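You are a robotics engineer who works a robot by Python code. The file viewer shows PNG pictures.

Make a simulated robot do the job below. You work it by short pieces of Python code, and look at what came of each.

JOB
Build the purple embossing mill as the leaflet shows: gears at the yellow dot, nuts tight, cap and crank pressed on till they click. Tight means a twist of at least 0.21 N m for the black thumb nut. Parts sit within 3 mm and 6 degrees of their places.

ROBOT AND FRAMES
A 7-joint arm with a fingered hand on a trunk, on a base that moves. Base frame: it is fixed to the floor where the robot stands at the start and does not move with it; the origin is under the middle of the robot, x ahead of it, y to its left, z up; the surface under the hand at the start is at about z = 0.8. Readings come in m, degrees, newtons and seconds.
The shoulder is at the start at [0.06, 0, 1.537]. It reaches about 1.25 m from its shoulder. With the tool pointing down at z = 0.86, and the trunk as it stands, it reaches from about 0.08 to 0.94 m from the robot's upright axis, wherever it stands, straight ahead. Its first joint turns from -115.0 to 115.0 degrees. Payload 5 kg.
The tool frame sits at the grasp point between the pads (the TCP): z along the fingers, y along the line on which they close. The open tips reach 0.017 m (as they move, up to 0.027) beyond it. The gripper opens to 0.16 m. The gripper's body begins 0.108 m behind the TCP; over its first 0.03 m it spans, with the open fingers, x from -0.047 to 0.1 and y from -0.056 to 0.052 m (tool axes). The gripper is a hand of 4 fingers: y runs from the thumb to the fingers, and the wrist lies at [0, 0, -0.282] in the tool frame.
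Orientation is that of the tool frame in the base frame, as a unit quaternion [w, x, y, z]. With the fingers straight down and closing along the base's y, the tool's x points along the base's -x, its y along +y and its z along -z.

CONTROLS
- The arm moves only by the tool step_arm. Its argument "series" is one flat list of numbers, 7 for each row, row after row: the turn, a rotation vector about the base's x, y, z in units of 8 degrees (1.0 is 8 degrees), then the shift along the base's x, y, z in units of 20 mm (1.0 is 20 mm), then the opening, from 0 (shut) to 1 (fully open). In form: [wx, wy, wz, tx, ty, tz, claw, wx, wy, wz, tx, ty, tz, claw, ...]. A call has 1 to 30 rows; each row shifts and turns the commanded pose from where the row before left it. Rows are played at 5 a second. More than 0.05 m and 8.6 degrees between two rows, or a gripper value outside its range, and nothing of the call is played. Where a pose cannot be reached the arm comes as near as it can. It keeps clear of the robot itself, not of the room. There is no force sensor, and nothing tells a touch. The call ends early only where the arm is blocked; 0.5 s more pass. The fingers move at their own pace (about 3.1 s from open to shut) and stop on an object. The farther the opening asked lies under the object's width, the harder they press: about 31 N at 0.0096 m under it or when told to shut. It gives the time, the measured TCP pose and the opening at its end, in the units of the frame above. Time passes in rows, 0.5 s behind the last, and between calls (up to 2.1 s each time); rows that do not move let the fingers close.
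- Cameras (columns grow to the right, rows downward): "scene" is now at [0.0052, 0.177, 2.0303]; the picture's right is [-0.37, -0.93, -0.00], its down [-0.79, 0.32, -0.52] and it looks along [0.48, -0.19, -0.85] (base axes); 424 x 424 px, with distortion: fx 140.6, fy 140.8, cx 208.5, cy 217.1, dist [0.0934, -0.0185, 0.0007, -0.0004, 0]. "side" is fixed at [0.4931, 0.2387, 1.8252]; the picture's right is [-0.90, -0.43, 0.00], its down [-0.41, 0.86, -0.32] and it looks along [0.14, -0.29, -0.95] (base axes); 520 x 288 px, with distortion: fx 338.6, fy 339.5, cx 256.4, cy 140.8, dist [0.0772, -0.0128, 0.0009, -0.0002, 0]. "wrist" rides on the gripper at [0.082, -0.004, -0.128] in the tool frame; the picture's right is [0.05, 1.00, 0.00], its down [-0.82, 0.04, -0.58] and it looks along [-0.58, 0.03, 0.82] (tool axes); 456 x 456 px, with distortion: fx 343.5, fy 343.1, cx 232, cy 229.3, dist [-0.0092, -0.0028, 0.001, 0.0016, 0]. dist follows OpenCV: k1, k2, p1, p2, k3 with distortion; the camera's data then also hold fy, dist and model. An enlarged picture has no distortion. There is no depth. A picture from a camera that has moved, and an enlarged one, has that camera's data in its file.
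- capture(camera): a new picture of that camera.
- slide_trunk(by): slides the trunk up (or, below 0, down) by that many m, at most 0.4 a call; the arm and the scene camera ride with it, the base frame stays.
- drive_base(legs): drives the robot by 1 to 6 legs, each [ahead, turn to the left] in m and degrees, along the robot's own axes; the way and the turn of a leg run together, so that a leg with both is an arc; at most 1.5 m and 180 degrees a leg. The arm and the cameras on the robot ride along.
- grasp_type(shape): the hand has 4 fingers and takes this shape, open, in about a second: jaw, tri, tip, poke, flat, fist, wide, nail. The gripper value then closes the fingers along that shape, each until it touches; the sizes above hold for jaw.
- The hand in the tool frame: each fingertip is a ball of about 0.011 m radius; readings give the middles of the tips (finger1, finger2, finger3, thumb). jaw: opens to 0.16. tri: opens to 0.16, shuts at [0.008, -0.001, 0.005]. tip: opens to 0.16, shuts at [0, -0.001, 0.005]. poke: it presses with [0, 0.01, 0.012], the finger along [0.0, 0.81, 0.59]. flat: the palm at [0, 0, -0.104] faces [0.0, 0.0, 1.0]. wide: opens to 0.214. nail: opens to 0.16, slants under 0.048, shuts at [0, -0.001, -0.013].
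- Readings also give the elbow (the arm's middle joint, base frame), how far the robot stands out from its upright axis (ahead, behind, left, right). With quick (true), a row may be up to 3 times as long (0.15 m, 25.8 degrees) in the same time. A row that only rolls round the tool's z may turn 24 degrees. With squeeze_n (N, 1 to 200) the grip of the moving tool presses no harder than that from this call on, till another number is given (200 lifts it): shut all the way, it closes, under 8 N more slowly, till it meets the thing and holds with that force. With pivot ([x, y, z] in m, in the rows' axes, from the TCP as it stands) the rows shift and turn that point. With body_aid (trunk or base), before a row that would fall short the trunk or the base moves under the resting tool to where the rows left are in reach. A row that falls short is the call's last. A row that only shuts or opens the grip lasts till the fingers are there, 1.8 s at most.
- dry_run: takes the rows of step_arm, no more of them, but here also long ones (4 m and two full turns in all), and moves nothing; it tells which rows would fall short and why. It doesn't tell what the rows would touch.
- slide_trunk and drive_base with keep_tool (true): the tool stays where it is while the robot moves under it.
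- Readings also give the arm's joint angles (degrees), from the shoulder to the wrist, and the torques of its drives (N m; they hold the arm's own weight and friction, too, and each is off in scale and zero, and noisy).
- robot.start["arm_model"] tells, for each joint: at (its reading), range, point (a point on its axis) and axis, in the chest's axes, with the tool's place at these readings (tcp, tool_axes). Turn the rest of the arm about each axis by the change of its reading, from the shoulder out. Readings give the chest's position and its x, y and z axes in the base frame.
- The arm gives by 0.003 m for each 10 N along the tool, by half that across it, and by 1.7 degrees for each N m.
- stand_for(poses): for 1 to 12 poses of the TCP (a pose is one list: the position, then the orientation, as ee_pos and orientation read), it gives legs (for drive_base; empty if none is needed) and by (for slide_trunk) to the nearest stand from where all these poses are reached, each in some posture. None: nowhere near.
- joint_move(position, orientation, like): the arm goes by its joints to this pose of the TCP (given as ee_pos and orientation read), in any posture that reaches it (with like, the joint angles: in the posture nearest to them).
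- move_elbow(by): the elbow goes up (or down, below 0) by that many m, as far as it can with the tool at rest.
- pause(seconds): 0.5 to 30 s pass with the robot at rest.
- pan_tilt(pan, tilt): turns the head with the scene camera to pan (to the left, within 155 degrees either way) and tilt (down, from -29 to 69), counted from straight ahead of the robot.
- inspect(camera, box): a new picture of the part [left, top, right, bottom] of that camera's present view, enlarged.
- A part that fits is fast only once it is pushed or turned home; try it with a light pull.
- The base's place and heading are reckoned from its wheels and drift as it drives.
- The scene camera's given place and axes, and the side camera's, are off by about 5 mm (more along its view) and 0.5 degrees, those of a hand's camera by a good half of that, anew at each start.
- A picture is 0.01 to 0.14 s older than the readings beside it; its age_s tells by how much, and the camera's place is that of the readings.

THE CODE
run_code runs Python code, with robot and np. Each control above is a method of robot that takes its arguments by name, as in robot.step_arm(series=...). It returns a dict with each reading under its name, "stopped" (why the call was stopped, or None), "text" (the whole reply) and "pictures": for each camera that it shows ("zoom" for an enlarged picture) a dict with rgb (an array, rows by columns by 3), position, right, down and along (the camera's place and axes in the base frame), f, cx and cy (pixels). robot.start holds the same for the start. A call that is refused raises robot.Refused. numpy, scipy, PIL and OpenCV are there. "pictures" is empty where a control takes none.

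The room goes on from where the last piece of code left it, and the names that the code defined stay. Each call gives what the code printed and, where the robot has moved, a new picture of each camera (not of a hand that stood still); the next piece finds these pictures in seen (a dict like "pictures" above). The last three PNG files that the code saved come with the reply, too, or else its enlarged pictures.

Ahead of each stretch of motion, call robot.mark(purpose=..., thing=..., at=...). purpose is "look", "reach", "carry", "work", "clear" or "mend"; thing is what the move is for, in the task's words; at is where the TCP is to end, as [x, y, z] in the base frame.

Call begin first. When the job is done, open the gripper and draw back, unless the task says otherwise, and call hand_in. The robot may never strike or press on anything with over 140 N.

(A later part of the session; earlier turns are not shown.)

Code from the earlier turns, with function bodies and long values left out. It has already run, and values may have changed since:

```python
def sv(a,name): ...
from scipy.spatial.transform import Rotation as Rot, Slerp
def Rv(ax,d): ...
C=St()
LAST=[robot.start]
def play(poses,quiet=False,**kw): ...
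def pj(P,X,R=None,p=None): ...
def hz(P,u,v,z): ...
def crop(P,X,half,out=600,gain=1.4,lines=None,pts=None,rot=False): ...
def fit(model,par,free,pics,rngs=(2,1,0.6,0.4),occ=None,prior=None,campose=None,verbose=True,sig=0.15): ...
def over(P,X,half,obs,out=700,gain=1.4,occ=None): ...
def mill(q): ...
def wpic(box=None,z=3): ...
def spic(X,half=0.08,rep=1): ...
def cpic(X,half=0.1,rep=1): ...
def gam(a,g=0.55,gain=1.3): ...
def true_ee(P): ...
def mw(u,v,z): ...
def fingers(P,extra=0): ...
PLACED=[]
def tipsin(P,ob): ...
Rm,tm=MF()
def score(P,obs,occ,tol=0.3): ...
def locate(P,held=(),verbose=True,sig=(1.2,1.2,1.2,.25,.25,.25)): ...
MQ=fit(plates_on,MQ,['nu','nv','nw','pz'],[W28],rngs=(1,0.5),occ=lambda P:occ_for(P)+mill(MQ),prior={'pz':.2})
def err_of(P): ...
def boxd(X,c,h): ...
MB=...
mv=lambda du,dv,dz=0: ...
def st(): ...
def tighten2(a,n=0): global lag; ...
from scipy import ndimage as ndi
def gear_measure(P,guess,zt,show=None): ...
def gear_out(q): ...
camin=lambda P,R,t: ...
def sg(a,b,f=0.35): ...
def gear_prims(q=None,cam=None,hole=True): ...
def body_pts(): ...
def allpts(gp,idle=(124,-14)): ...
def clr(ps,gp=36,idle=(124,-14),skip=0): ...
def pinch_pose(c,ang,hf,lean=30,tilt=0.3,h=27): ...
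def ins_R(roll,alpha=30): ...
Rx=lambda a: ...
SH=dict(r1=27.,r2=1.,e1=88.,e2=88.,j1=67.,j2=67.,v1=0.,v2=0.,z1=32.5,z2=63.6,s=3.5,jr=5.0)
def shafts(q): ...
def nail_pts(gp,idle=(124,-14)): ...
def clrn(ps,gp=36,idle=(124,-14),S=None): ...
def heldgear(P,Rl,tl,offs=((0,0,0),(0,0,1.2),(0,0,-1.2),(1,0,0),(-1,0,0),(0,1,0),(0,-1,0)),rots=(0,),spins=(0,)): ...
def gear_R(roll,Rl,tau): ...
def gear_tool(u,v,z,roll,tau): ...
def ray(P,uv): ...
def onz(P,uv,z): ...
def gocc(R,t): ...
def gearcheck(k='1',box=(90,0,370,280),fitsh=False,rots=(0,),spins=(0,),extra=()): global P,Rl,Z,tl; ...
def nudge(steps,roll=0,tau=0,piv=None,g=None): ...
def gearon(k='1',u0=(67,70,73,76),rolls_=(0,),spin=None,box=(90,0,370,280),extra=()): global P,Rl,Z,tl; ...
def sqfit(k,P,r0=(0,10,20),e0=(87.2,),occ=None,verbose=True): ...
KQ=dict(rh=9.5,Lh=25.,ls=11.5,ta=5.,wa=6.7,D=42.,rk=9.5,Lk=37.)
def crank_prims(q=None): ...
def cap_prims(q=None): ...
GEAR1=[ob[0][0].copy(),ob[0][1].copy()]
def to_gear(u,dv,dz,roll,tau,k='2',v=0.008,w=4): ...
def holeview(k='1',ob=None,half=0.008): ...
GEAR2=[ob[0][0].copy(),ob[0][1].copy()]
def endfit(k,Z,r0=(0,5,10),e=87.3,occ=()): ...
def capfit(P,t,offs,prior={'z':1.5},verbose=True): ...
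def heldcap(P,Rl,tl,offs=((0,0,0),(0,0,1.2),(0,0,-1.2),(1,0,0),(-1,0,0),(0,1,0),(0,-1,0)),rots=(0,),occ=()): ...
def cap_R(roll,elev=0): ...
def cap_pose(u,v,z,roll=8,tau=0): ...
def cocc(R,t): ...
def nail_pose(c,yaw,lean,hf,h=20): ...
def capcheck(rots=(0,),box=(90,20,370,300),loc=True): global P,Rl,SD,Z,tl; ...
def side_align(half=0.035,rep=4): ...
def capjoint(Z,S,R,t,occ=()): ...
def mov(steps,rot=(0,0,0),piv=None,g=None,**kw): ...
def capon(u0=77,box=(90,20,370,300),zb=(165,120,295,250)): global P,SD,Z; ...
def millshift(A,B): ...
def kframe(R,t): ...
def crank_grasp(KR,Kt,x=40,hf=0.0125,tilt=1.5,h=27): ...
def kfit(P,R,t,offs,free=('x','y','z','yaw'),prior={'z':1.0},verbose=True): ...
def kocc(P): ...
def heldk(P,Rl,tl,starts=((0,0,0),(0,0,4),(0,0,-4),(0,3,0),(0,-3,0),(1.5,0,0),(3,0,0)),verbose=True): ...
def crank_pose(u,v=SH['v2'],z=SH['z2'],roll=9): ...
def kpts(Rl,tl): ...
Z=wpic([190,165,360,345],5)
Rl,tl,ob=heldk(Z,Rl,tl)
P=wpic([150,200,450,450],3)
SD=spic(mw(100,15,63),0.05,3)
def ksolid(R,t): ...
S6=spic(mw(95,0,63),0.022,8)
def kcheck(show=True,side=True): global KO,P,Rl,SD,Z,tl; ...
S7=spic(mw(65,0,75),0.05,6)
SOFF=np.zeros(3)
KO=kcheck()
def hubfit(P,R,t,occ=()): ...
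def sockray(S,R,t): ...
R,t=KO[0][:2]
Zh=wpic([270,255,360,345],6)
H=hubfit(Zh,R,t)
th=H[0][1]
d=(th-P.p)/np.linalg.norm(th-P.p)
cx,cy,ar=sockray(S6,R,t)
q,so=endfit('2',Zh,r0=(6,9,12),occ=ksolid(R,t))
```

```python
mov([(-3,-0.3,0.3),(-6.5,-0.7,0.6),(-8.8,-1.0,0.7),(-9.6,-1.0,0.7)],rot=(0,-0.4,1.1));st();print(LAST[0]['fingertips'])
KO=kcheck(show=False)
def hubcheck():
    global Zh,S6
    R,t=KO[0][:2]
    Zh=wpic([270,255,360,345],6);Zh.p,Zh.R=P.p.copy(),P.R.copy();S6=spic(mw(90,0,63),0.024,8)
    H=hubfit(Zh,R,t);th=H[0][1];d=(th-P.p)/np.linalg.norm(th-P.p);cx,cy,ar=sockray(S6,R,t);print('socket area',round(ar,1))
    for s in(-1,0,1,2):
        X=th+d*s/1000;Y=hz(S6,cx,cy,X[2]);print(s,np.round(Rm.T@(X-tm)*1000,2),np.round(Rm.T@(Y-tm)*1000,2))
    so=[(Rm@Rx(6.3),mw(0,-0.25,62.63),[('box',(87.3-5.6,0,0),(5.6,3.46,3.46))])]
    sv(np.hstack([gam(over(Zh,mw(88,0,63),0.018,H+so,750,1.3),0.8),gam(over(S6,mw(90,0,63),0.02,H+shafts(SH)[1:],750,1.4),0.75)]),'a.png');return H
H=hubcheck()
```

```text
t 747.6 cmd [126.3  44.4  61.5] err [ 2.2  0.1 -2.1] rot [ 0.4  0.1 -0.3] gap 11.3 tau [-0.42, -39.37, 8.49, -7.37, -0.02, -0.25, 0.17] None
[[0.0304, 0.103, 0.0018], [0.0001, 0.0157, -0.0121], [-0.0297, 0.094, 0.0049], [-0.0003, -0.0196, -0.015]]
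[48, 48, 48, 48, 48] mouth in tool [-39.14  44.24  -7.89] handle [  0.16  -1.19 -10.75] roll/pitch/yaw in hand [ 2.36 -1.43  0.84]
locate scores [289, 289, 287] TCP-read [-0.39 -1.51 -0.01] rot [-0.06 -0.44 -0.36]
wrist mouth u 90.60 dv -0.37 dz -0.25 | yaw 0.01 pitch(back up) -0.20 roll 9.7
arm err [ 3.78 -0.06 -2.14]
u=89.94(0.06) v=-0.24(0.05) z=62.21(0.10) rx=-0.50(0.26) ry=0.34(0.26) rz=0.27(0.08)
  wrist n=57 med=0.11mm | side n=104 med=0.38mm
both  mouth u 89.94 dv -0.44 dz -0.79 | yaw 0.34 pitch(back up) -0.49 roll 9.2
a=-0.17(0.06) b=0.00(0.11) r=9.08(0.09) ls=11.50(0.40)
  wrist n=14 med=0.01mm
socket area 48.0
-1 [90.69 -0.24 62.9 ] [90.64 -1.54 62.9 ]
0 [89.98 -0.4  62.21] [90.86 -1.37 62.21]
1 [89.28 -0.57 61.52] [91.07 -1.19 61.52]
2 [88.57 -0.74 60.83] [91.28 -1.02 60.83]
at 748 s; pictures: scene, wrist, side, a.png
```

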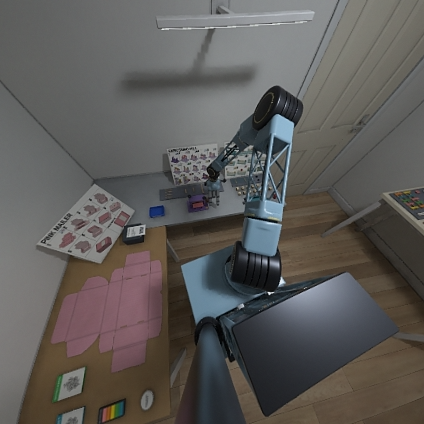

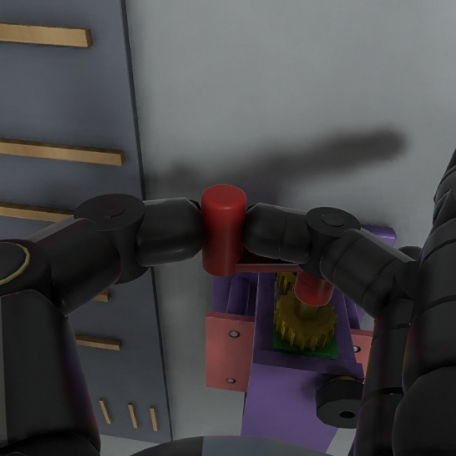

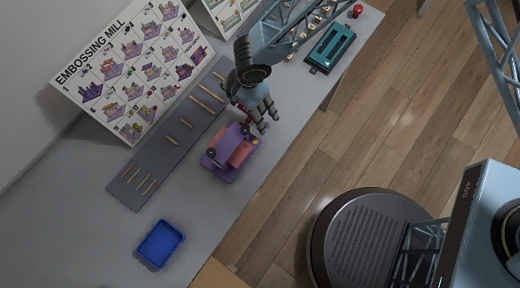

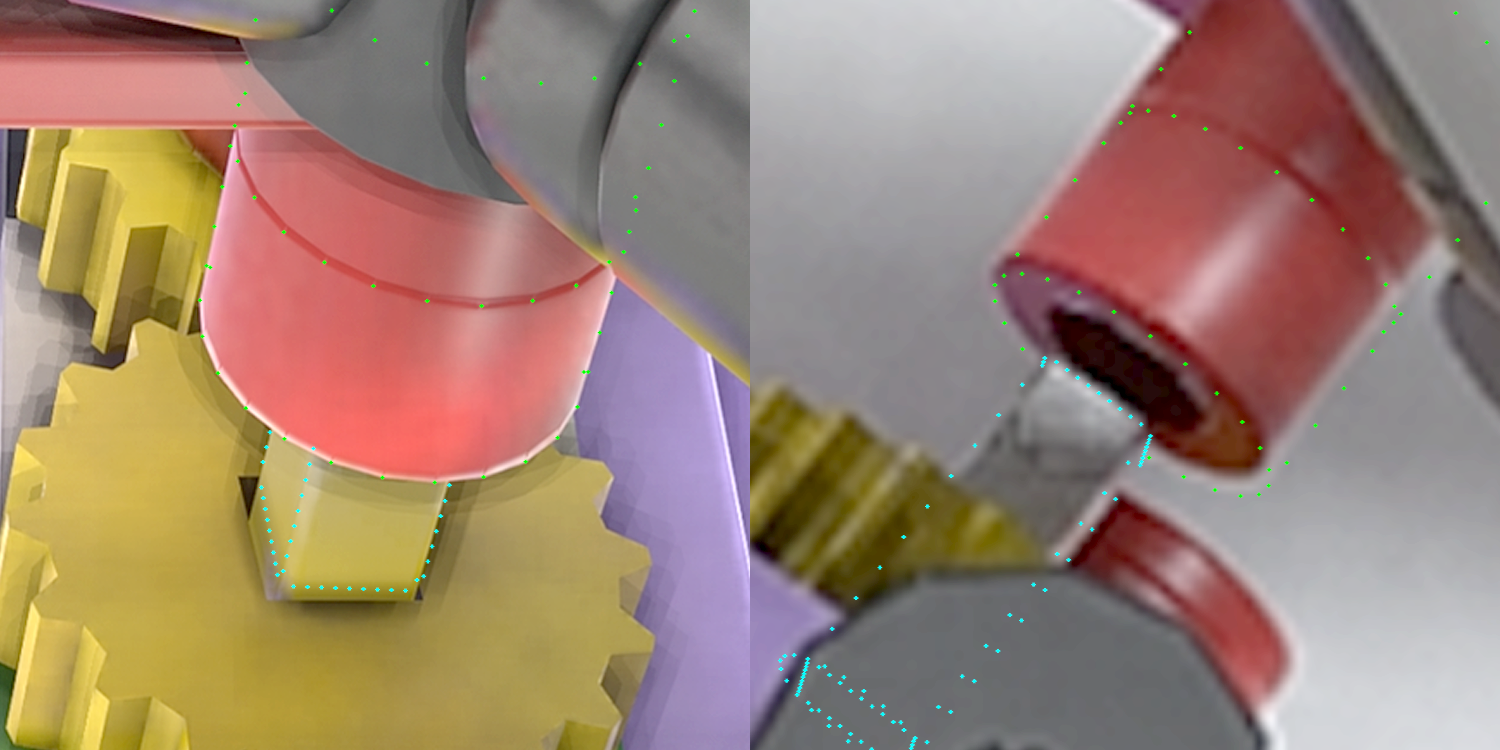

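```python
mov([(-2,-0.15,-0.15),(-3.8,-0.2,-0.2),(-5.2,-0.2,-0.2)]);st();print(LAST[0]['fingertips'])
KO=kcheck(show=False);H=hubcheck()
```

```text
t 748.5 cmd [121.1  44.2  61.3] err [ 2.4  0.  -1. ] rot [ 0.4  0.1 -0.3] gap 11.3 tau [0.19, -39.84, 7.54, -8.62, 0.08, -0.01, 0.21] None
[[0.0304, 0.103, 0.0018], [0.0001, 0.0157, -0.0121], [-0.0297, 0.094, 0.0049], [-0.0003, -0.0196, -0.015]]
[48, 48, 48, 48, 48] mouth in tool [-39.13  44.24  -7.9 ] handle [  0.16  -1.18 -10.75] roll/pitch/yaw in hand [ 2.35 -1.44  0.85]
locate scores [288, 288, 287] TCP-read [ 0.03 -1.53 -0.46] rot [-0.04 -0.45 -0.33]
wrist mouth u 85.55 dv -0.23 dz 0.19 | yaw 0.04 pitch(back up) -0.20 roll 9.7
arm err [ 3.9   0.31 -1.49]
u=84.86(0.06) v=-0.04(0.06) z=62.61(0.10) rx=-0.21(0.24) ry=0.52(0.25) rz=0.20(0.07)
  wrist n=57 med=0.11mm | side n=104 med=0.31mm
both  mouth u 84.86 dv -0.24 dz -0.39 | yaw 0.32 pitch(back up) -0.68 roll 9.5
a=-0.22(0.06) b=-0.03(0.11) r=9.08(0.09) ls=11.50(0.40)
  wrist n=14 med=0.01mm
socket area 64.8
-1 [85.6  -0.1  63.32] [84.89 -1.55 63.32]
0 [84.89 -0.26 62.63] [85.1  -1.37 62.63]
1 [84.19 -0.43 61.95] [85.31 -1.2  61.94]
2 [83.48 -0.6  61.26] [85.51 -1.02 61.26]
at 748 s; pictures: scene, wrist, side, a.png
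```

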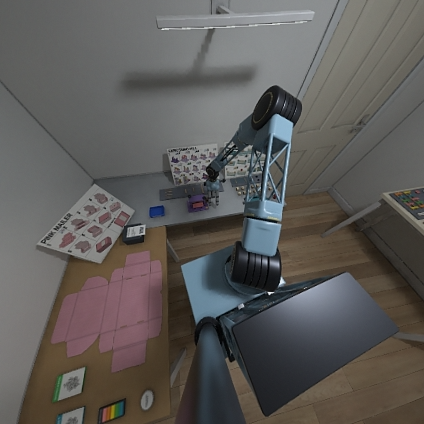

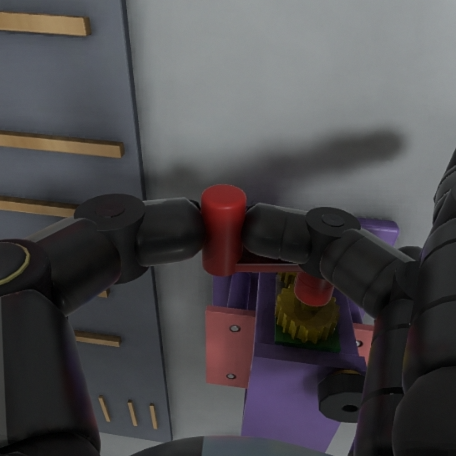

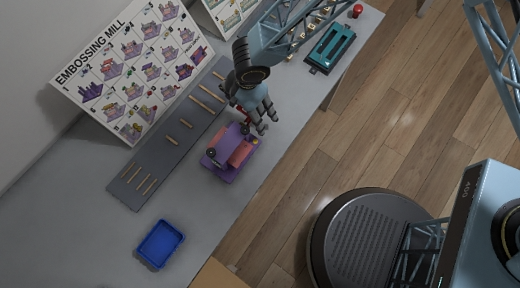

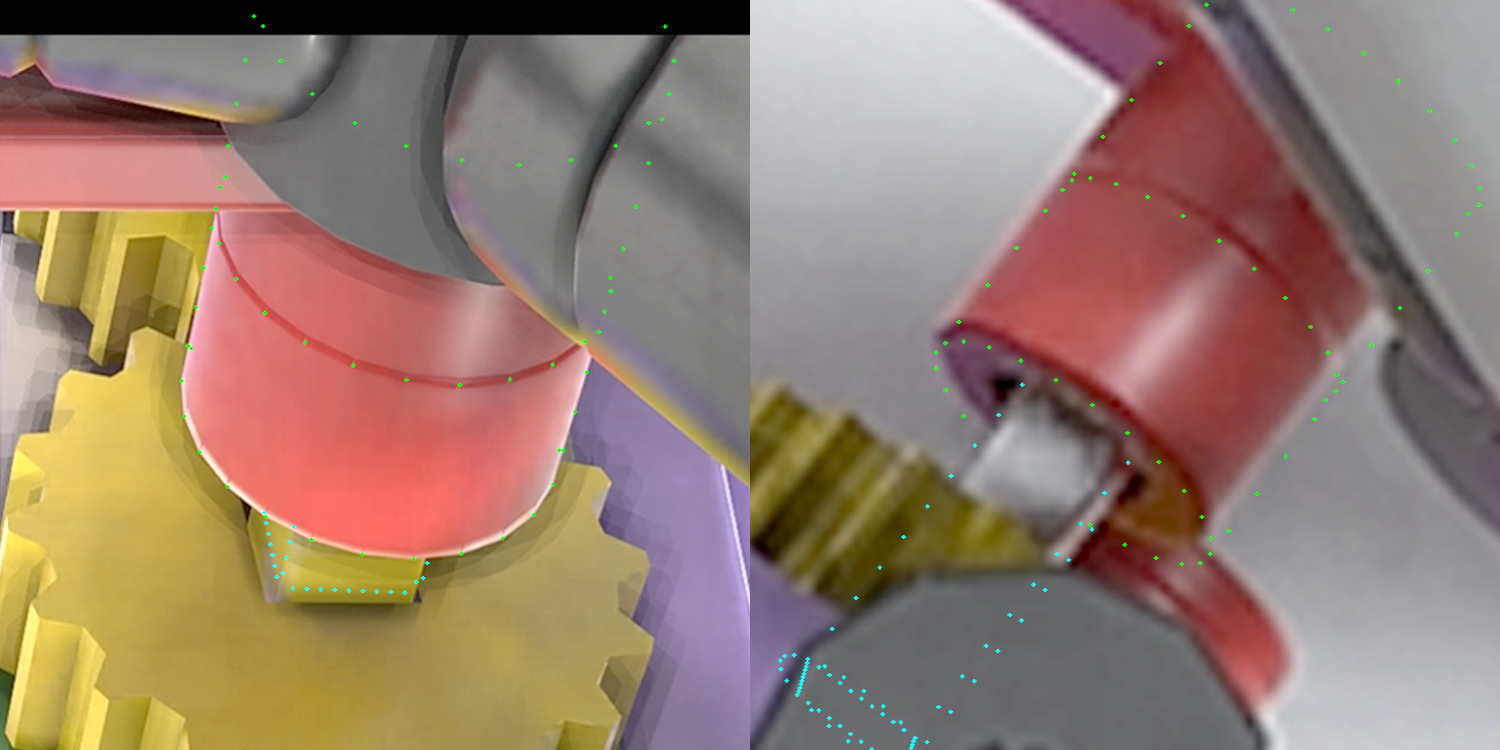

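```python
mov([(-2,0,-0.1),(-4.2,0,-0.15),(-6.3,0,-0.15),(-7.8,0,-0.15)]);st();print(LAST[0]['fingertips'])
KO=kcheck()
```

```text
t 749.6 cmd [113.3  44.2  61.1] err [ 3.1 -0.2 -1.7] rot [ 0.4  0.1 -0.3] gap 11.3 tau [0.49, -40.22, 7.31, -7.07, -0.1, -0.22, 0.36] None
[[0.0304, 0.103, 0.0018], [0.0001, 0.0157, -0.0121], [-0.0297, 0.094, 0.0049], [-0.0003, -0.0196, -0.015]]
[48, 48, 48, 47, 47] mouth in tool [-38.91  44.38  -7.94] handle [  0.23  -1.18 -10.77] roll/pitch/yaw in hand [ 1.96 -1.84  1.03]
locate scores [258, 258, 258] TCP-read [ 0.46 -1.19 -0.03] rot [-0.1  -0.5  -0.33]
wrist mouth u 78.31 dv -0.23 dz -0.22 | yaw 0.21 pitch(back up) 0.27 roll 9.3
arm err [ 4.22  0.47 -1.72]
u=77.26(0.07) v=-0.06(0.06) z=61.85(0.10) rx=-0.35(0.29) ry=0.68(0.28) rz=0.26(0.08)
  wrist n=56 med=0.11mm | side n=83 med=0.29mm
both  mouth u 77.26 dv -0.26 dz -1.15 | yaw 0.57 pitch(back up) -0.36 roll 9.0
at 750 s; pictures: scene, wrist, side, a.png
```

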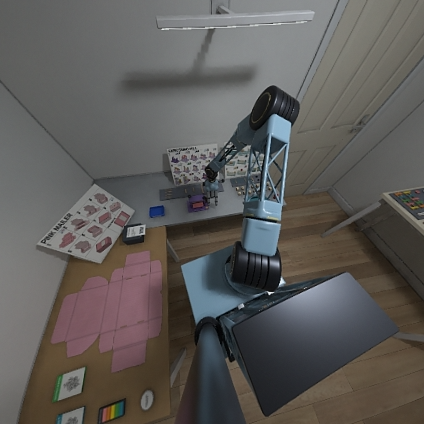

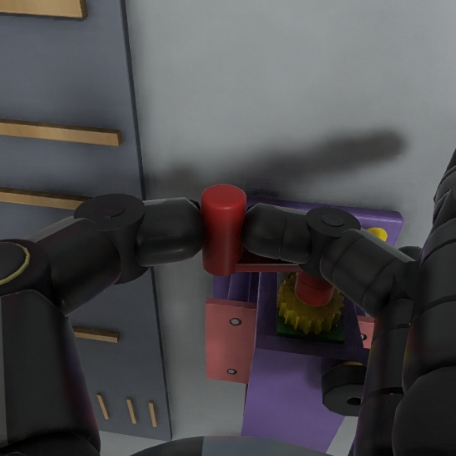

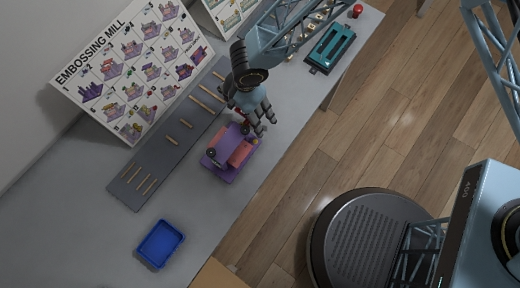

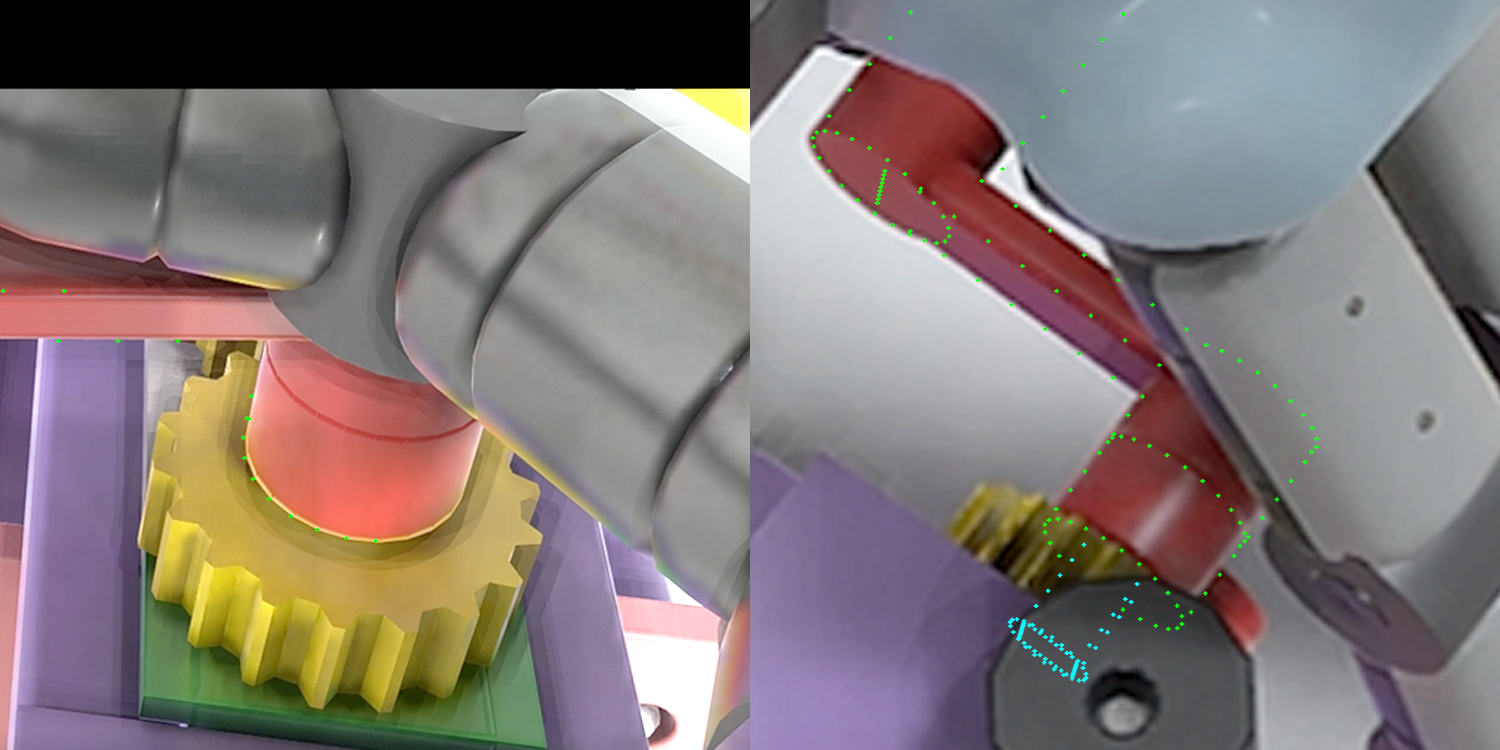

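```python
eR,ee=true_ee(P);ERR=ee-C.p;print(np.round(Rm.T@ERR*1000,2))
hl=tl+Rl@np.array([39.5,KQ['D'],0]);H0=C.p+C.R@hl/1000;h0=Rm.T@(H0+ERR-tm)*1000;print('handle',np.round(h0,2),'radius',np.hypot(h0[1]+0.1,h0[2]-62.8),'angle',np.degrees(np.arctan2(h0[2]-62.8,h0[1]+0.1)))
a0=np.degrees(np.arctan2(h0[2]-62.8,h0[1]+0.1));ax=H0-mv(0,44.9*np.cos(np.radians(a0)),44.9*np.sin(np.radians(a0)))
p0,R0=C.p.copy(),C.R.copy()
def arcpose(a,lean=4,hr=-14):
    f=(a0-a)/(a0+90);c=ax+mv(-0.5*f,44.9*np.cos(np.radians(a)),44.9*np.sin(np.radians(a)))
    Q=Rv(Rm[:,0],max(hr,a-a0))@Rv(Rm[:,1],lean*f);return c+Q@(p0-H0),Q@R0,0
S=nail_pts(12,(96,4))
for a in np.linspace(a0,-90,8):
    p,R,_=arcpose(a);X=(Rm.T@(p+ERR+(R@S[:,:3].T).T/1000-tm).T).T*1000
    D=np.array([boxd(X,*b)-S[:,3] for b in MB]);i,j=np.unravel_index(D.argmin(),D.shape);hh=X[:,2]+13.8-S[:,3]
    print(round(a),'mill %.1f'%D.min(),MB[i][0],np.round(S[j]),'nut %.1f'%(np.hypot(np.maximum(np.hypot(X[:,0]-55.15,X[:,1]+19.25)-14,0),np.maximum(np.abs(X[:,2]-96)-7,0))-S[:,3]).min(),'table %.1f'%hh.min(),np.round(S[hh.argmin()]))
```

```text
[ 4.22  0.47 -1.72]
handle [117.55  44.51  70.23] radius 45.220686411888515 angle 9.463300681978174
9 mill 9.1 (55.15, -19.25, 96) [-30.  85. -54.  15.] nut 14.7 table 44.5 [30. 96.  4. 12.]
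-5 mill 6.2 (55.15, -19.25, 96) [-30.  87. -42.  14.] nut 10.7 table 56.8 [30. 96.  4. 12.]
-19 mill 6.0 (55.15, -19.25, 96) [-30.  85. -54.  15.] nut 10.2 table 45.7 [30. 96.  4. 12.]
-33 mill 6.8 (55.15, -19.25, 96) [-30.  83. -65.  15.] nut 9.6 table 35.4 [30. 96.  4. 12.]
-47 mill 7.3 (55.15, -19.25, 96) [-30.  76. -73.  15.] nut 9.8 table 26.7 [30. 96.  4. 12.]
-62 mill 8.4 (55.15, -19.25, 96) [-30.  69. -82.  15.] nut 11.3 table 19.9 [30. 96.  4. 12.]
-76 mill 10.5 (55.15, -19.25, 96) [-30.  62. -90.  16.] nut 14.3 table 15.6 [30. 96.  4. 12.]
-90 mill 14.4 (55.15, -19.25, 96) [-30.  54. -98.  16.] nut 18.9 table 14.0 [30. 96.  4. 12.]
at 750 s; pictures: none, as the robot has not moved
```

```python
robot.mark(purpose='work',thing='red crank (turn it to hang down as the leaflet shows)',at=[float(x) for x in arcpose(-90)[0]])
angs=[a0-3,a0-9,-6,-13,-21,-29,-36,-41]
play([arcpose(a) for a in angs],quiet=True,squeeze_n=3);st();print(LAST[0]['fingertips'])
def kon(roll,u0=78,show=True,box=(150,150,420,452),loc=True):
    """crank on the shaft, fitted in the mill frame"""
    global P,SD,KO
    P=wpic(list(box),4);G=gocc(*GEAR1)+gocc(*GEAR2)+cocc(cap_R(0),mw(76,-0.3,32))
    if loc:locate(P,ksolid(Rm@Rx(roll),mw(u0,0,62.8))+G)
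    SD=spic(mw(100,10,50),0.06,4);eR,ee=true_ee(P)
    so=fingers(P,1)+[(eR,ee,[('ssph',s[:3],s[3]+3) for s in body_pts()])]+[(Rm,tm,[('scyl',(55.15,-19.25,96),2,15,8)])]
    m=lambda q:[(Rm@Rot.from_rotvec([0,q['b'],q['a']],degrees=True).as_matrix()@Rx(q['r']),mw(q['u'],q['v'],q['z']),crank_prims())];res=[]
    for dr in(-10,-5,0,5,10):
        q=dict(u=u0,v=0,z=62.8,r=roll+dr,a=0,b=0)
        q=fit(m,q,list(q),[P,SD],rngs=(2,1,0.6,0.4),occ=lambda p:kocc(P) if p is P else so,prior={'v':0.3,'z':0.3,'a':2,'b':2},verbose=False);res.append((score(P,m(q),kocc(P)),q))
    res.sort(key=lambda a:-a[0]);q=res[0][1];KO=m(q);print([round(a[0]) for a in res],{n:round(float(x),2) for n,x in q.items()},'arm err',err_of(P));tipsin(P,KO)
    if show:sv(np.hstack([gam(over(P,mw(100,10,48),0.05,KO,750,1.3,occ=kocc(P)),0.8),gam(over(SD,mw(100,10,50),0.05,KO,750,1.2,occ=so),0.85)]),'a.png')
    return q
q=kon(-38)
```

```text
t 751.7 cmd [112.7  31.1  24.6] err [ 3.4 -0.4 -0.7] rot [ 0.   0.1 -0.3] gap 9.6 tau [1.0, -42.72, 9.86, -6.94, 0.2, 0.19, 0.3] None
[[0.0312, 0.1149, -0.0064], [0.0004, 0.014, -0.0117], [-0.03, 0.1099, -0.0028], [-0.0003, -0.0196, -0.015]]
locate scores [280, 280, 280] TCP-read [ 0.27 -1.99 -0.65] rot [-0.03 -0.24 -0.21]
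[43, 42, 35, 34, 24] {'u': 78.87, 'v': -0.15, 'z': 62.62, 'r': -45.8, 'a': 4.79, 'b': -1.43} arm err [ 5.33  0.22 -1.3 ]
tips in part frame [array([40.9, 30.3, -7.7]), array([43.6, 54.3, 15.9])]
at 752 s; pictures: scene, wrist, side, a.png
```

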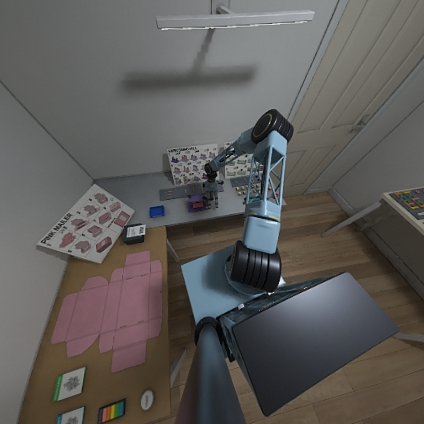

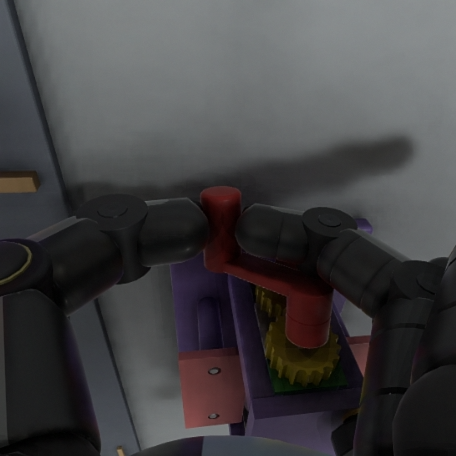

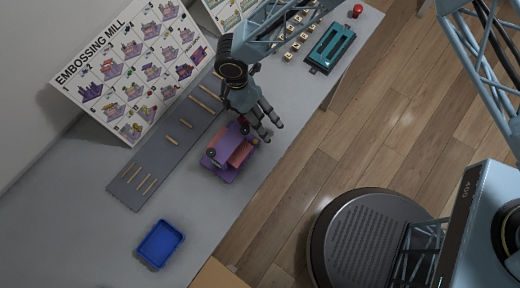

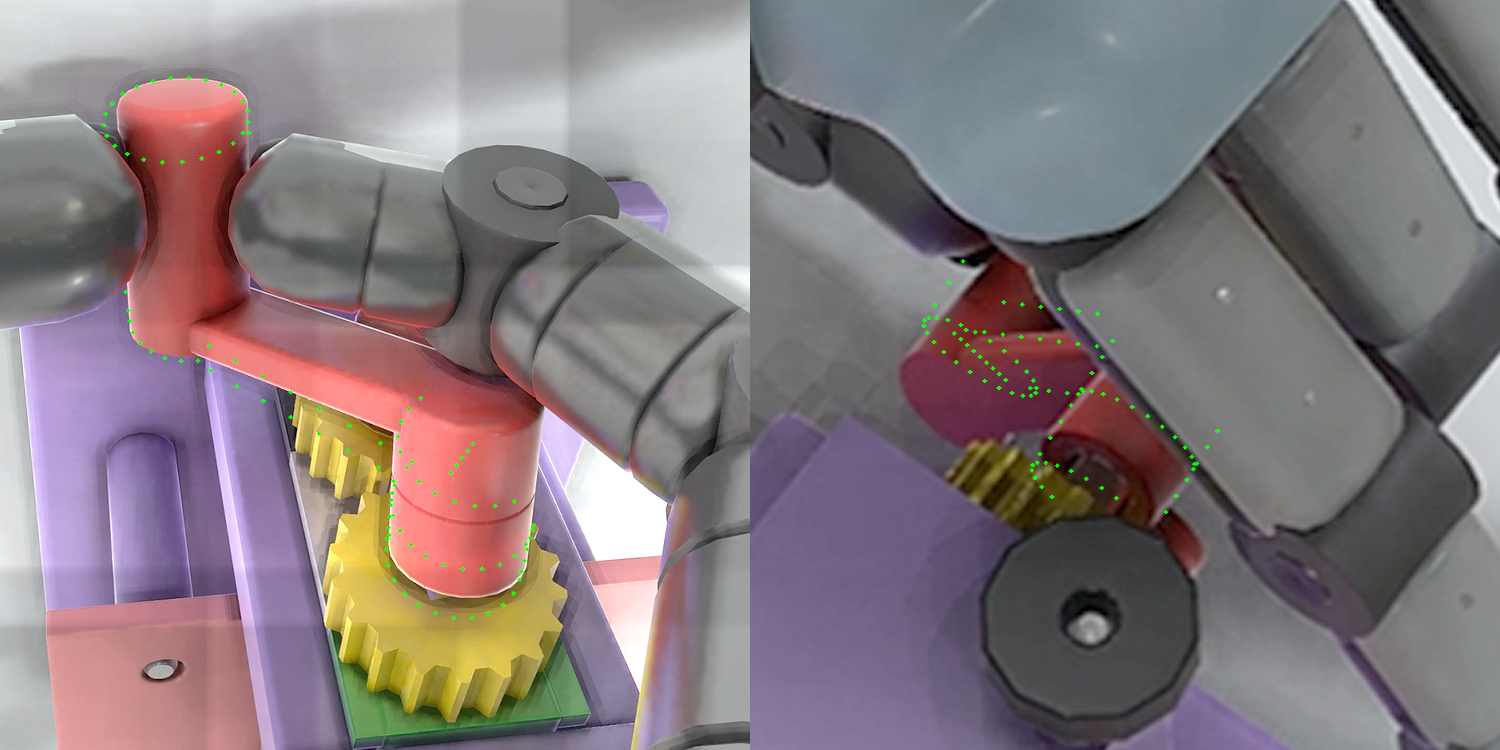

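```python
eR,ee=true_ee(P)
so=fingers(P,1)+[(eR,ee,[('ssph',s[:3],s[3]+3) for s in body_pts()])]+[(Rm,tm,[('scyl',(55.15,-19.25,96),2,15,8)])]
def kfree(starts,pics,prior={'v':3,'z':3,'u':5}):
    m=lambda q:[(Rm@Rot.from_rotvec([0,q['b'],q['a']],degrees=True).as_matrix()@Rx(q['r']),mw(q['u'],q['v'],q['z']),crank_prims())];res=[]
    for s in starts:
        q=dict(zip('uvzrab',s))
        q=fit(m,q,list(q),pics,rngs=(2.5,1.5,0.8,0.5),occ=lambda p:kocc(P) if p is P else so,prior=prior,verbose=False);res.append((score(P,m(q),kocc(P)),q))
    res.sort(key=lambda a:-a[0])
    for s,q in res[:4]:print(round(s),{n:round(float(x),2) for n,x in q.items()})
    return res[0][1],m(res[0][1])
q,KO=kfree([(u,0,63,r,a,b) for u in(83,86) for r in(-38,-28) for a in(0,8) for b in(8,16)],[P,SD]);tipsin(P,KO)
sv(np.hstack([gam(over(P,mw(100,10,48),0.05,KO,750,1.3,occ=kocc(P)),0.8),gam(over(SD,mw(95,10,55),0.035,KO+shafts(SH)[1:],750,1.5,occ=so),0.75)]),'a.png')
```

```text
71 {'u': 83.55, 'v': 0.76, 'z': 64.7, 'r': -45.2, 'a': 1.36, 'b': 16.72}
71 {'u': 82.88, 'v': 0.56, 'z': 64.25, 'r': -45.04, 'a': 1.3, 'b': 16.66}
67 {'u': 81.76, 'v': 0.16, 'z': 63.24, 'r': -44.4, 'a': 1.33, 'b': 15.82}
65 {'u': 84.02, 'v': 0.88, 'z': 64.84, 'r': -44.34, 'a': 1.55, 'b': 16.2}
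tips in part frame [array([42.4, 24. ,  0.4]), array([43.4, 48.2, 23.9])]
at 752 s; pictures: a.png
```

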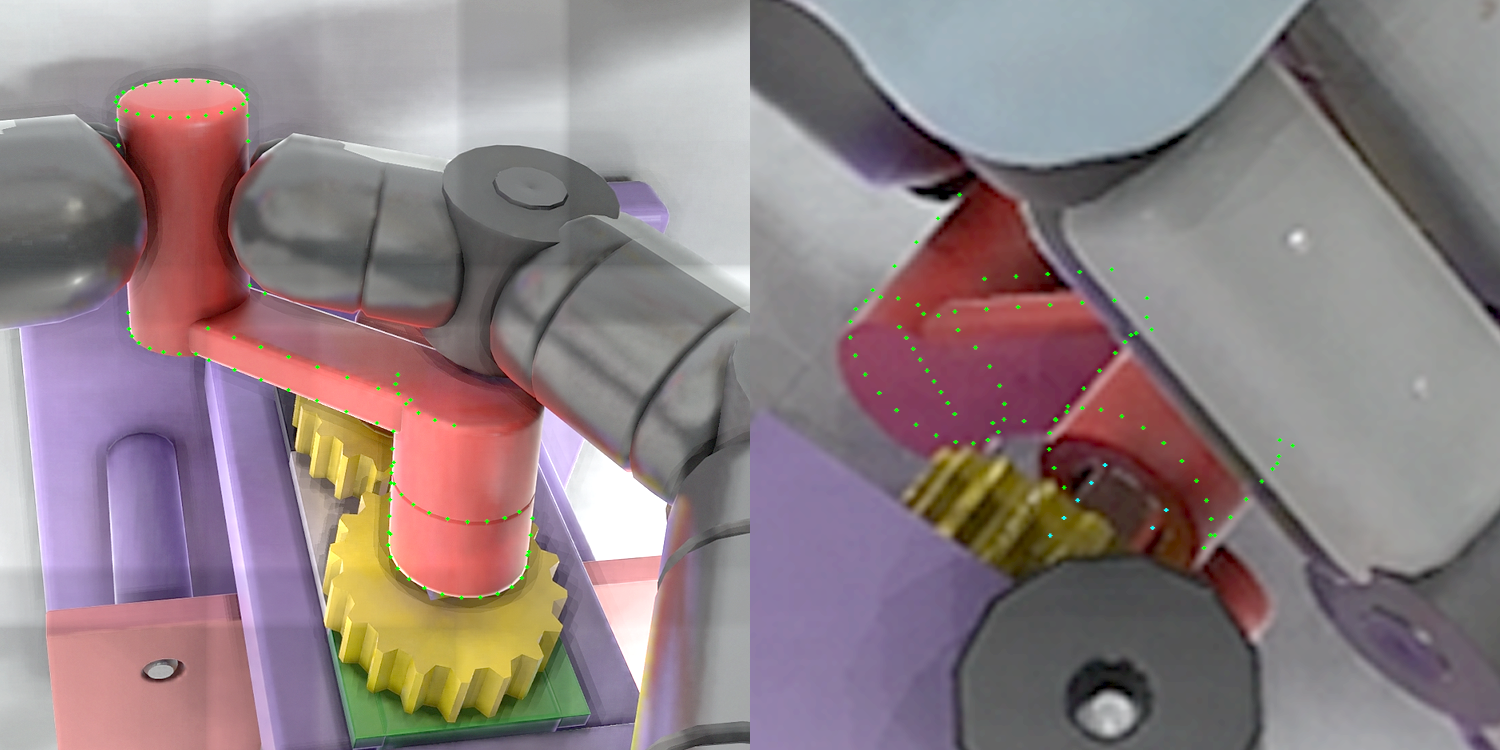

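```python
Zn=wpic([165,160,285,280],6);print(Zn.rd['t'] if 't' in Zn.rd else None,Zn.rd['fingertips'],Zn.rd['grip_width'],Zn.rd['joint torques'])
Zn.p,Zn.R=P.p.copy(),P.R.copy()
q,KO=kfree([(82.6,0.3,63.4,-45,1.3,16.5),(82,0.3,63.4,-44,1.3,16)],[P,SD],prior={'v':0.2,'z':0.05,'u':3})
eR,ee=true_ee(P);R,t=KO[0][:2]
for x in(35,42,50):print(x,'handle axis in tool',np.round(eR.T@(t+R@np.array([x,44.9,0])/1000-ee)*1000,1))
print('hub end in tool',np.round(eR.T@(t+R@np.array([24.7,0,0])/1000-ee)*1000,1))
SC=cpic(mw(110,20,40),0.06,8)
sv(np.hstack([gam(crop(Zn,t+R@np.array([40,44.9,0])/1000,0.024,750,1.6),0.6),gam(over(SC,mw(110,20,40),0.05,KO,750,1.5),0.7)]),'a.png')
```

```text
751.7 [[0.0312, 0.1149, -0.0064], [0.0004, 0.014, -0.0117], [-0.03, 0.1099, -0.0028], [-0.0003, -0.0196, -0.015]] 0.011 [1.0, -42.72, 9.86, -6.94, 0.2, 0.19, 0.3]
67 {'u': 81.81, 'v': 0.2, 'z': 63.38, 'r': -44.51, 'a': 1.31, 'b': 16.2}
67 {'u': 81.8, 'v': 0.19, 'z': 63.38, 'r': -44.57, 'a': 1.37, 'b': 16.26}
35 handle axis in tool [-12.2  -1.3   0.3]
42 handle axis in tool [-5.3 -1.8  1.9]
50 handle axis in tool [ 2.5 -2.4  3.6]
hub end in tool [-13.8  34.6 -28.4]
at 752 s; pictures: a.png
```

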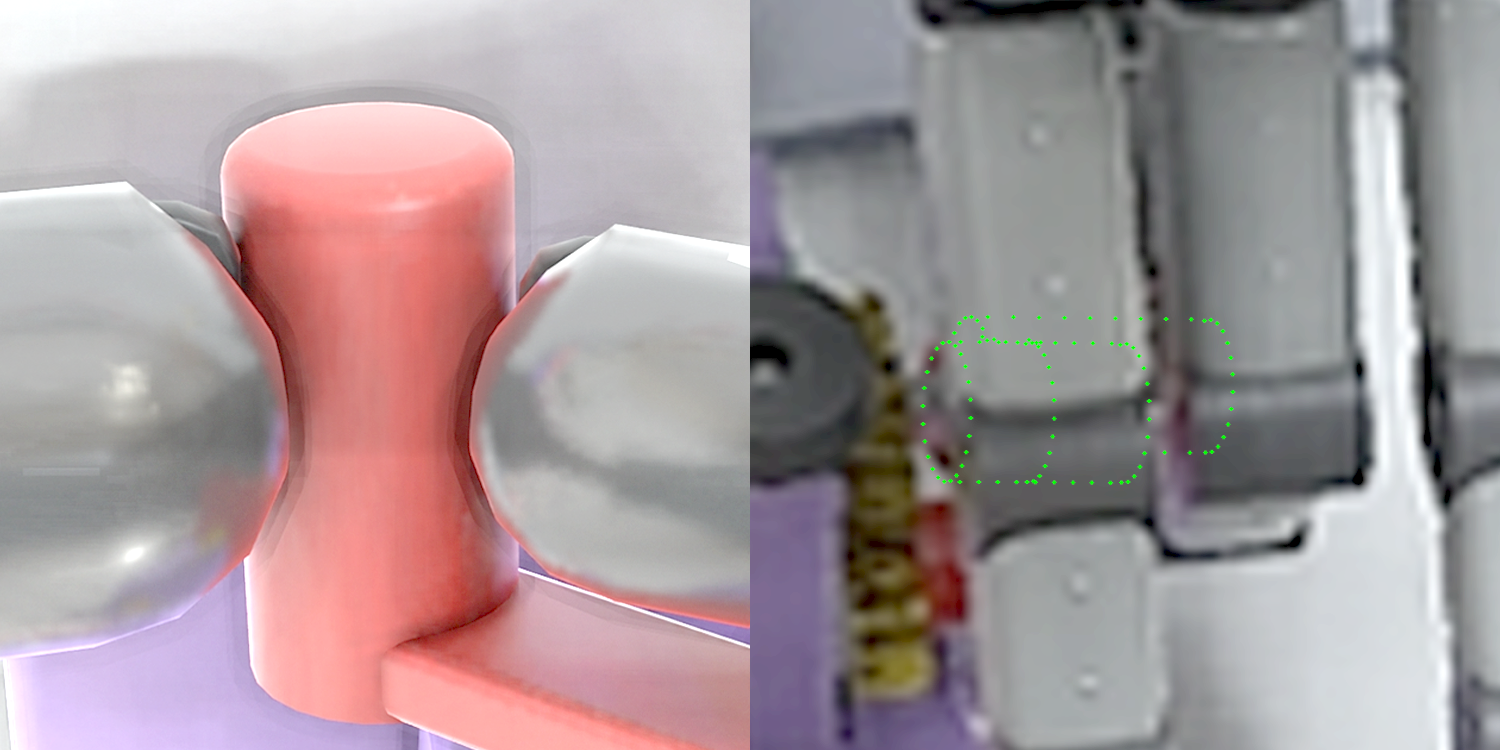

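```python
robot.mark(purpose='mend',thing='red crank (sagged in the slack grip; push its hub back onto the shaft)',at=[float(x) for x in C.p+mv(-5,0,3)])
p0,R0=C.p.copy(),C.R.copy()
play([(p0+mv(-0.4,0.3,0.1),R0,0.125),(p0+mv(-1.2,0.8,0.6),R0,0.125),(p0+mv(-2.6,1.0,1.6),R0,0.125),(p0+mv(-4,1.0,2.6),R0,0.125)],quiet=True);st();print(LAST[0]['fingertips'])
def kview(starts,u0=80,roll=-45,b=10,prior={'v':0.3,'z':0.3,'u':3},box=(150,150,420,452)):
    global P,SD,KO,so
    P=wpic(list(box),4);G=gocc(*GEAR1)+gocc(*GEAR2)+cocc(cap_R(0),mw(76,-0.3,32))
    locate(P,ksolid(Rm@Rv([0,1,0],b)@Rx(roll),mw(u0,0,63))+G);SD=spic(mw(100,10,50),0.06,4);eR,ee=true_ee(P)
    so=fingers(P,1)+[(eR,ee,[('ssph',s[:3],s[3]+3) for s in body_pts()])]+[(Rm,tm,[('scyl',(55.15,-19.25,96),2,15,8)])]
    q,KO=kfree(starts,[P,SD],prior);tipsin(P,KO);print('arm err',err_of(P))
    sv(np.hstack([gam(over(P,mw(100,10,48),0.05,KO,750,1.3,occ=kocc(P)),0.8),gam(over(SD,mw(95,10,55),0.04,KO,750,1.5,occ=so),0.75)]),'a.png');return q
q=kview([(u,0.1,63.3,r,1,b) for u,b in((82,16),(79.5,11),(77.5,7)) for r in(-45,-55,-65)],roll=-50)
```

```text
t 753.7 cmd [108.7  32.1  27.2] err [ 3.8 -0.3 -1.4] rot [ 0.   0.1 -0.3] gap 20.8 tau [-0.37, -42.11, 9.81, -6.93, 0.3, 0.01, 0.35] None
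[[0.0297, 0.1237, -0.0146], [-0.0003, 0.0212, -0.0118], [-0.0305, 0.1228, -0.0151], [0.0003, -0.0236, -0.0137]]
locate scores [311, 311, 310] TCP-read [ 0.05 -2.21 -0.67] rot [-0.04 -0.21 -0.34]
84 {'u': 80.72, 'v': 0.14, 'z': 63.05, 'r': -44.36, 'a': -0.64, 'b': 6.6}
84 {'u': 80.72, 'v': 0.14, 'z': 63.05, 'r': -44.37, 'a': -0.64, 'b': 6.61}
82 {'u': 80.68, 'v': 0.12, 'z': 63.02, 'r': -44.52, 'a': -0.5, 'b': 6.51}
81 {'u': 80.64, 'v': 0.13, 'z': 63.07, 'r': -44.53, 'a': -0.59, 'b': 7.05}
tips in part frame [array([36.4, 22.9, -4.9]), array([37.7, 57.3, 23.8])]
arm err [ 5.95  0.14 -2.02]
at 754 s; pictures: scene, wrist, side, a.png
```

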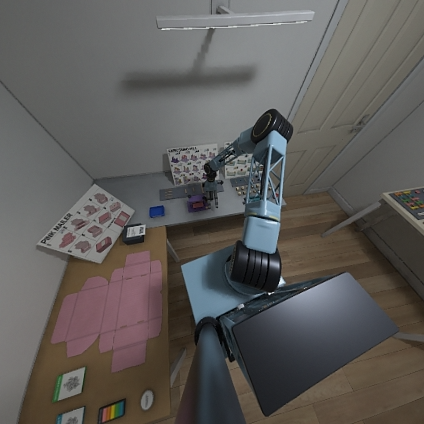

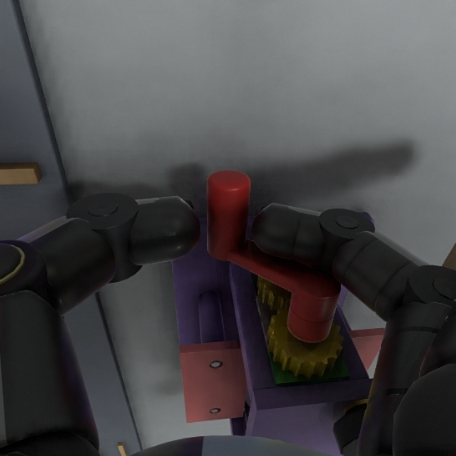

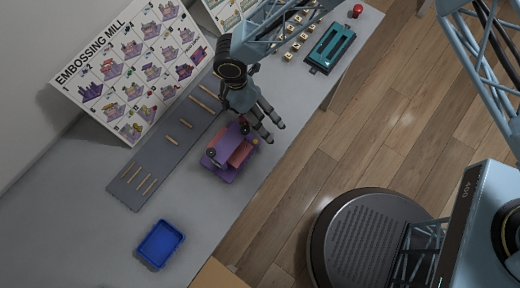

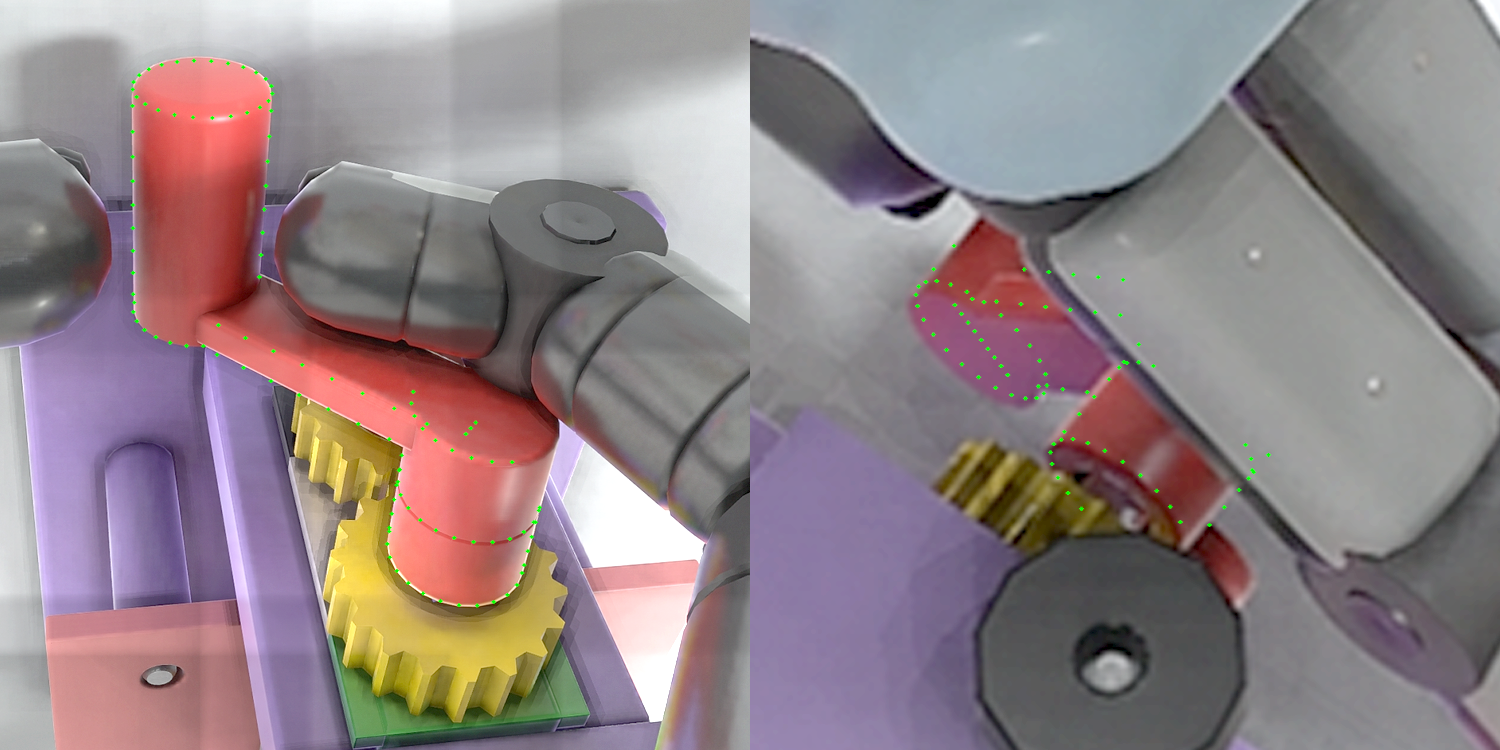

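```python
eR,ee=true_ee(P);R,t=KO[0][:2];print('handle axis in tool',np.round(eR.T@(t+R@np.array([38,44.9,0])/1000-ee)*1000,1),'hub end',np.round(eR.T@(t+R@np.array([24.7,0,0])/1000-ee)*1000,1))
ERR=mv(5.3,0.1,-1.8)
p0,R0=C.p.copy(),C.R.copy()
ps=[(p0+mv(-1.2,0,0.3),R0,0.125),(p0+mv(-2.4,0,0.6),R0,0.125),(p0+mv(-3.2,0,0.8),R0,0.125)]
S=nail_pts(21,(123,-14))
for p,R,g in ps[-1:]:
    X=(Rm.T@(p+ERR+(R@S[:,:3].T).T/1000-tm).T).T*1000;D=np.array([boxd(X,*b)-S[:,3] for b in MB]);i,j=np.unravel_index(D.argmin(),D.shape)
    print('mill %.1f'%D.min(),MB[i][0],np.round(S[j]),'nut %.1f'%(np.hypot(np.maximum(np.hypot(X[:,0]-55.15,X[:,1]+19.25)-14,0),np.maximum(np.abs(X[:,2]-96)-7,0))-S[:,3]).min())
play(ps,quiet=True);st();print(LAST[0]['fingertips'])
q=kview([(u,0.1,63.0,r,0,b) for u,b in((79.5,6),(77.5,4)) for r in(-44,-52)],u0=77.5,roll=-45,b=5)
```

```text
handle axis in tool [ 0.4  0.7 -2.3] hub end [-10.8  36.6 -30.2]
mill 6.0 (55.15, -19.25, 96) [-30.  87. -73.  15.] nut 9.7
t 754.6 cmd [105.5  32.1  28. ] err [ 3.5 -0.9 -2. ] rot [ 0.   0.1 -0.3] gap 19.8 tau [-0.39, -41.38, 11.5, -6.6, 0.52, 0.0, 0.27] None
[[0.0297, 0.1237, -0.0146], [0.0001, 0.0202, -0.0118], [-0.0305, 0.1228, -0.0151], [0.0003, -0.0236, -0.0137]]
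locate scores [307, 306, 306] TCP-read [ 0.69 -2.36  0.07] rot [ 0.02 -0.18 -0.27]
82 {'u': 77.24, 'v': 0.23, 'z': 63.03, 'r': -45.61, 'a': 1.43, 'b': 3.07}
82 {'u': 77.06, 'v': 0.15, 'z': 62.85, 'r': -45.55, 'a': 1.52, 'b': 2.63}
77 {'u': 76.96, 'v': 0.19, 'z': 62.9, 'r': -45.55, 'a': 1.19, 'b': 3.33}
42 {'u': 77.07, 'v': 0.31, 'z': 62.96, 'r': -53.94, 'a': -0.46, 'b': 2.73}
tips in part frame [array([36. , 23.7, -5.6]), array([38.2, 56.8, 23.2])]
arm err [ 5.74  0.2  -1.89]
at 755 s; pictures: scene, wrist, side, a.png
```

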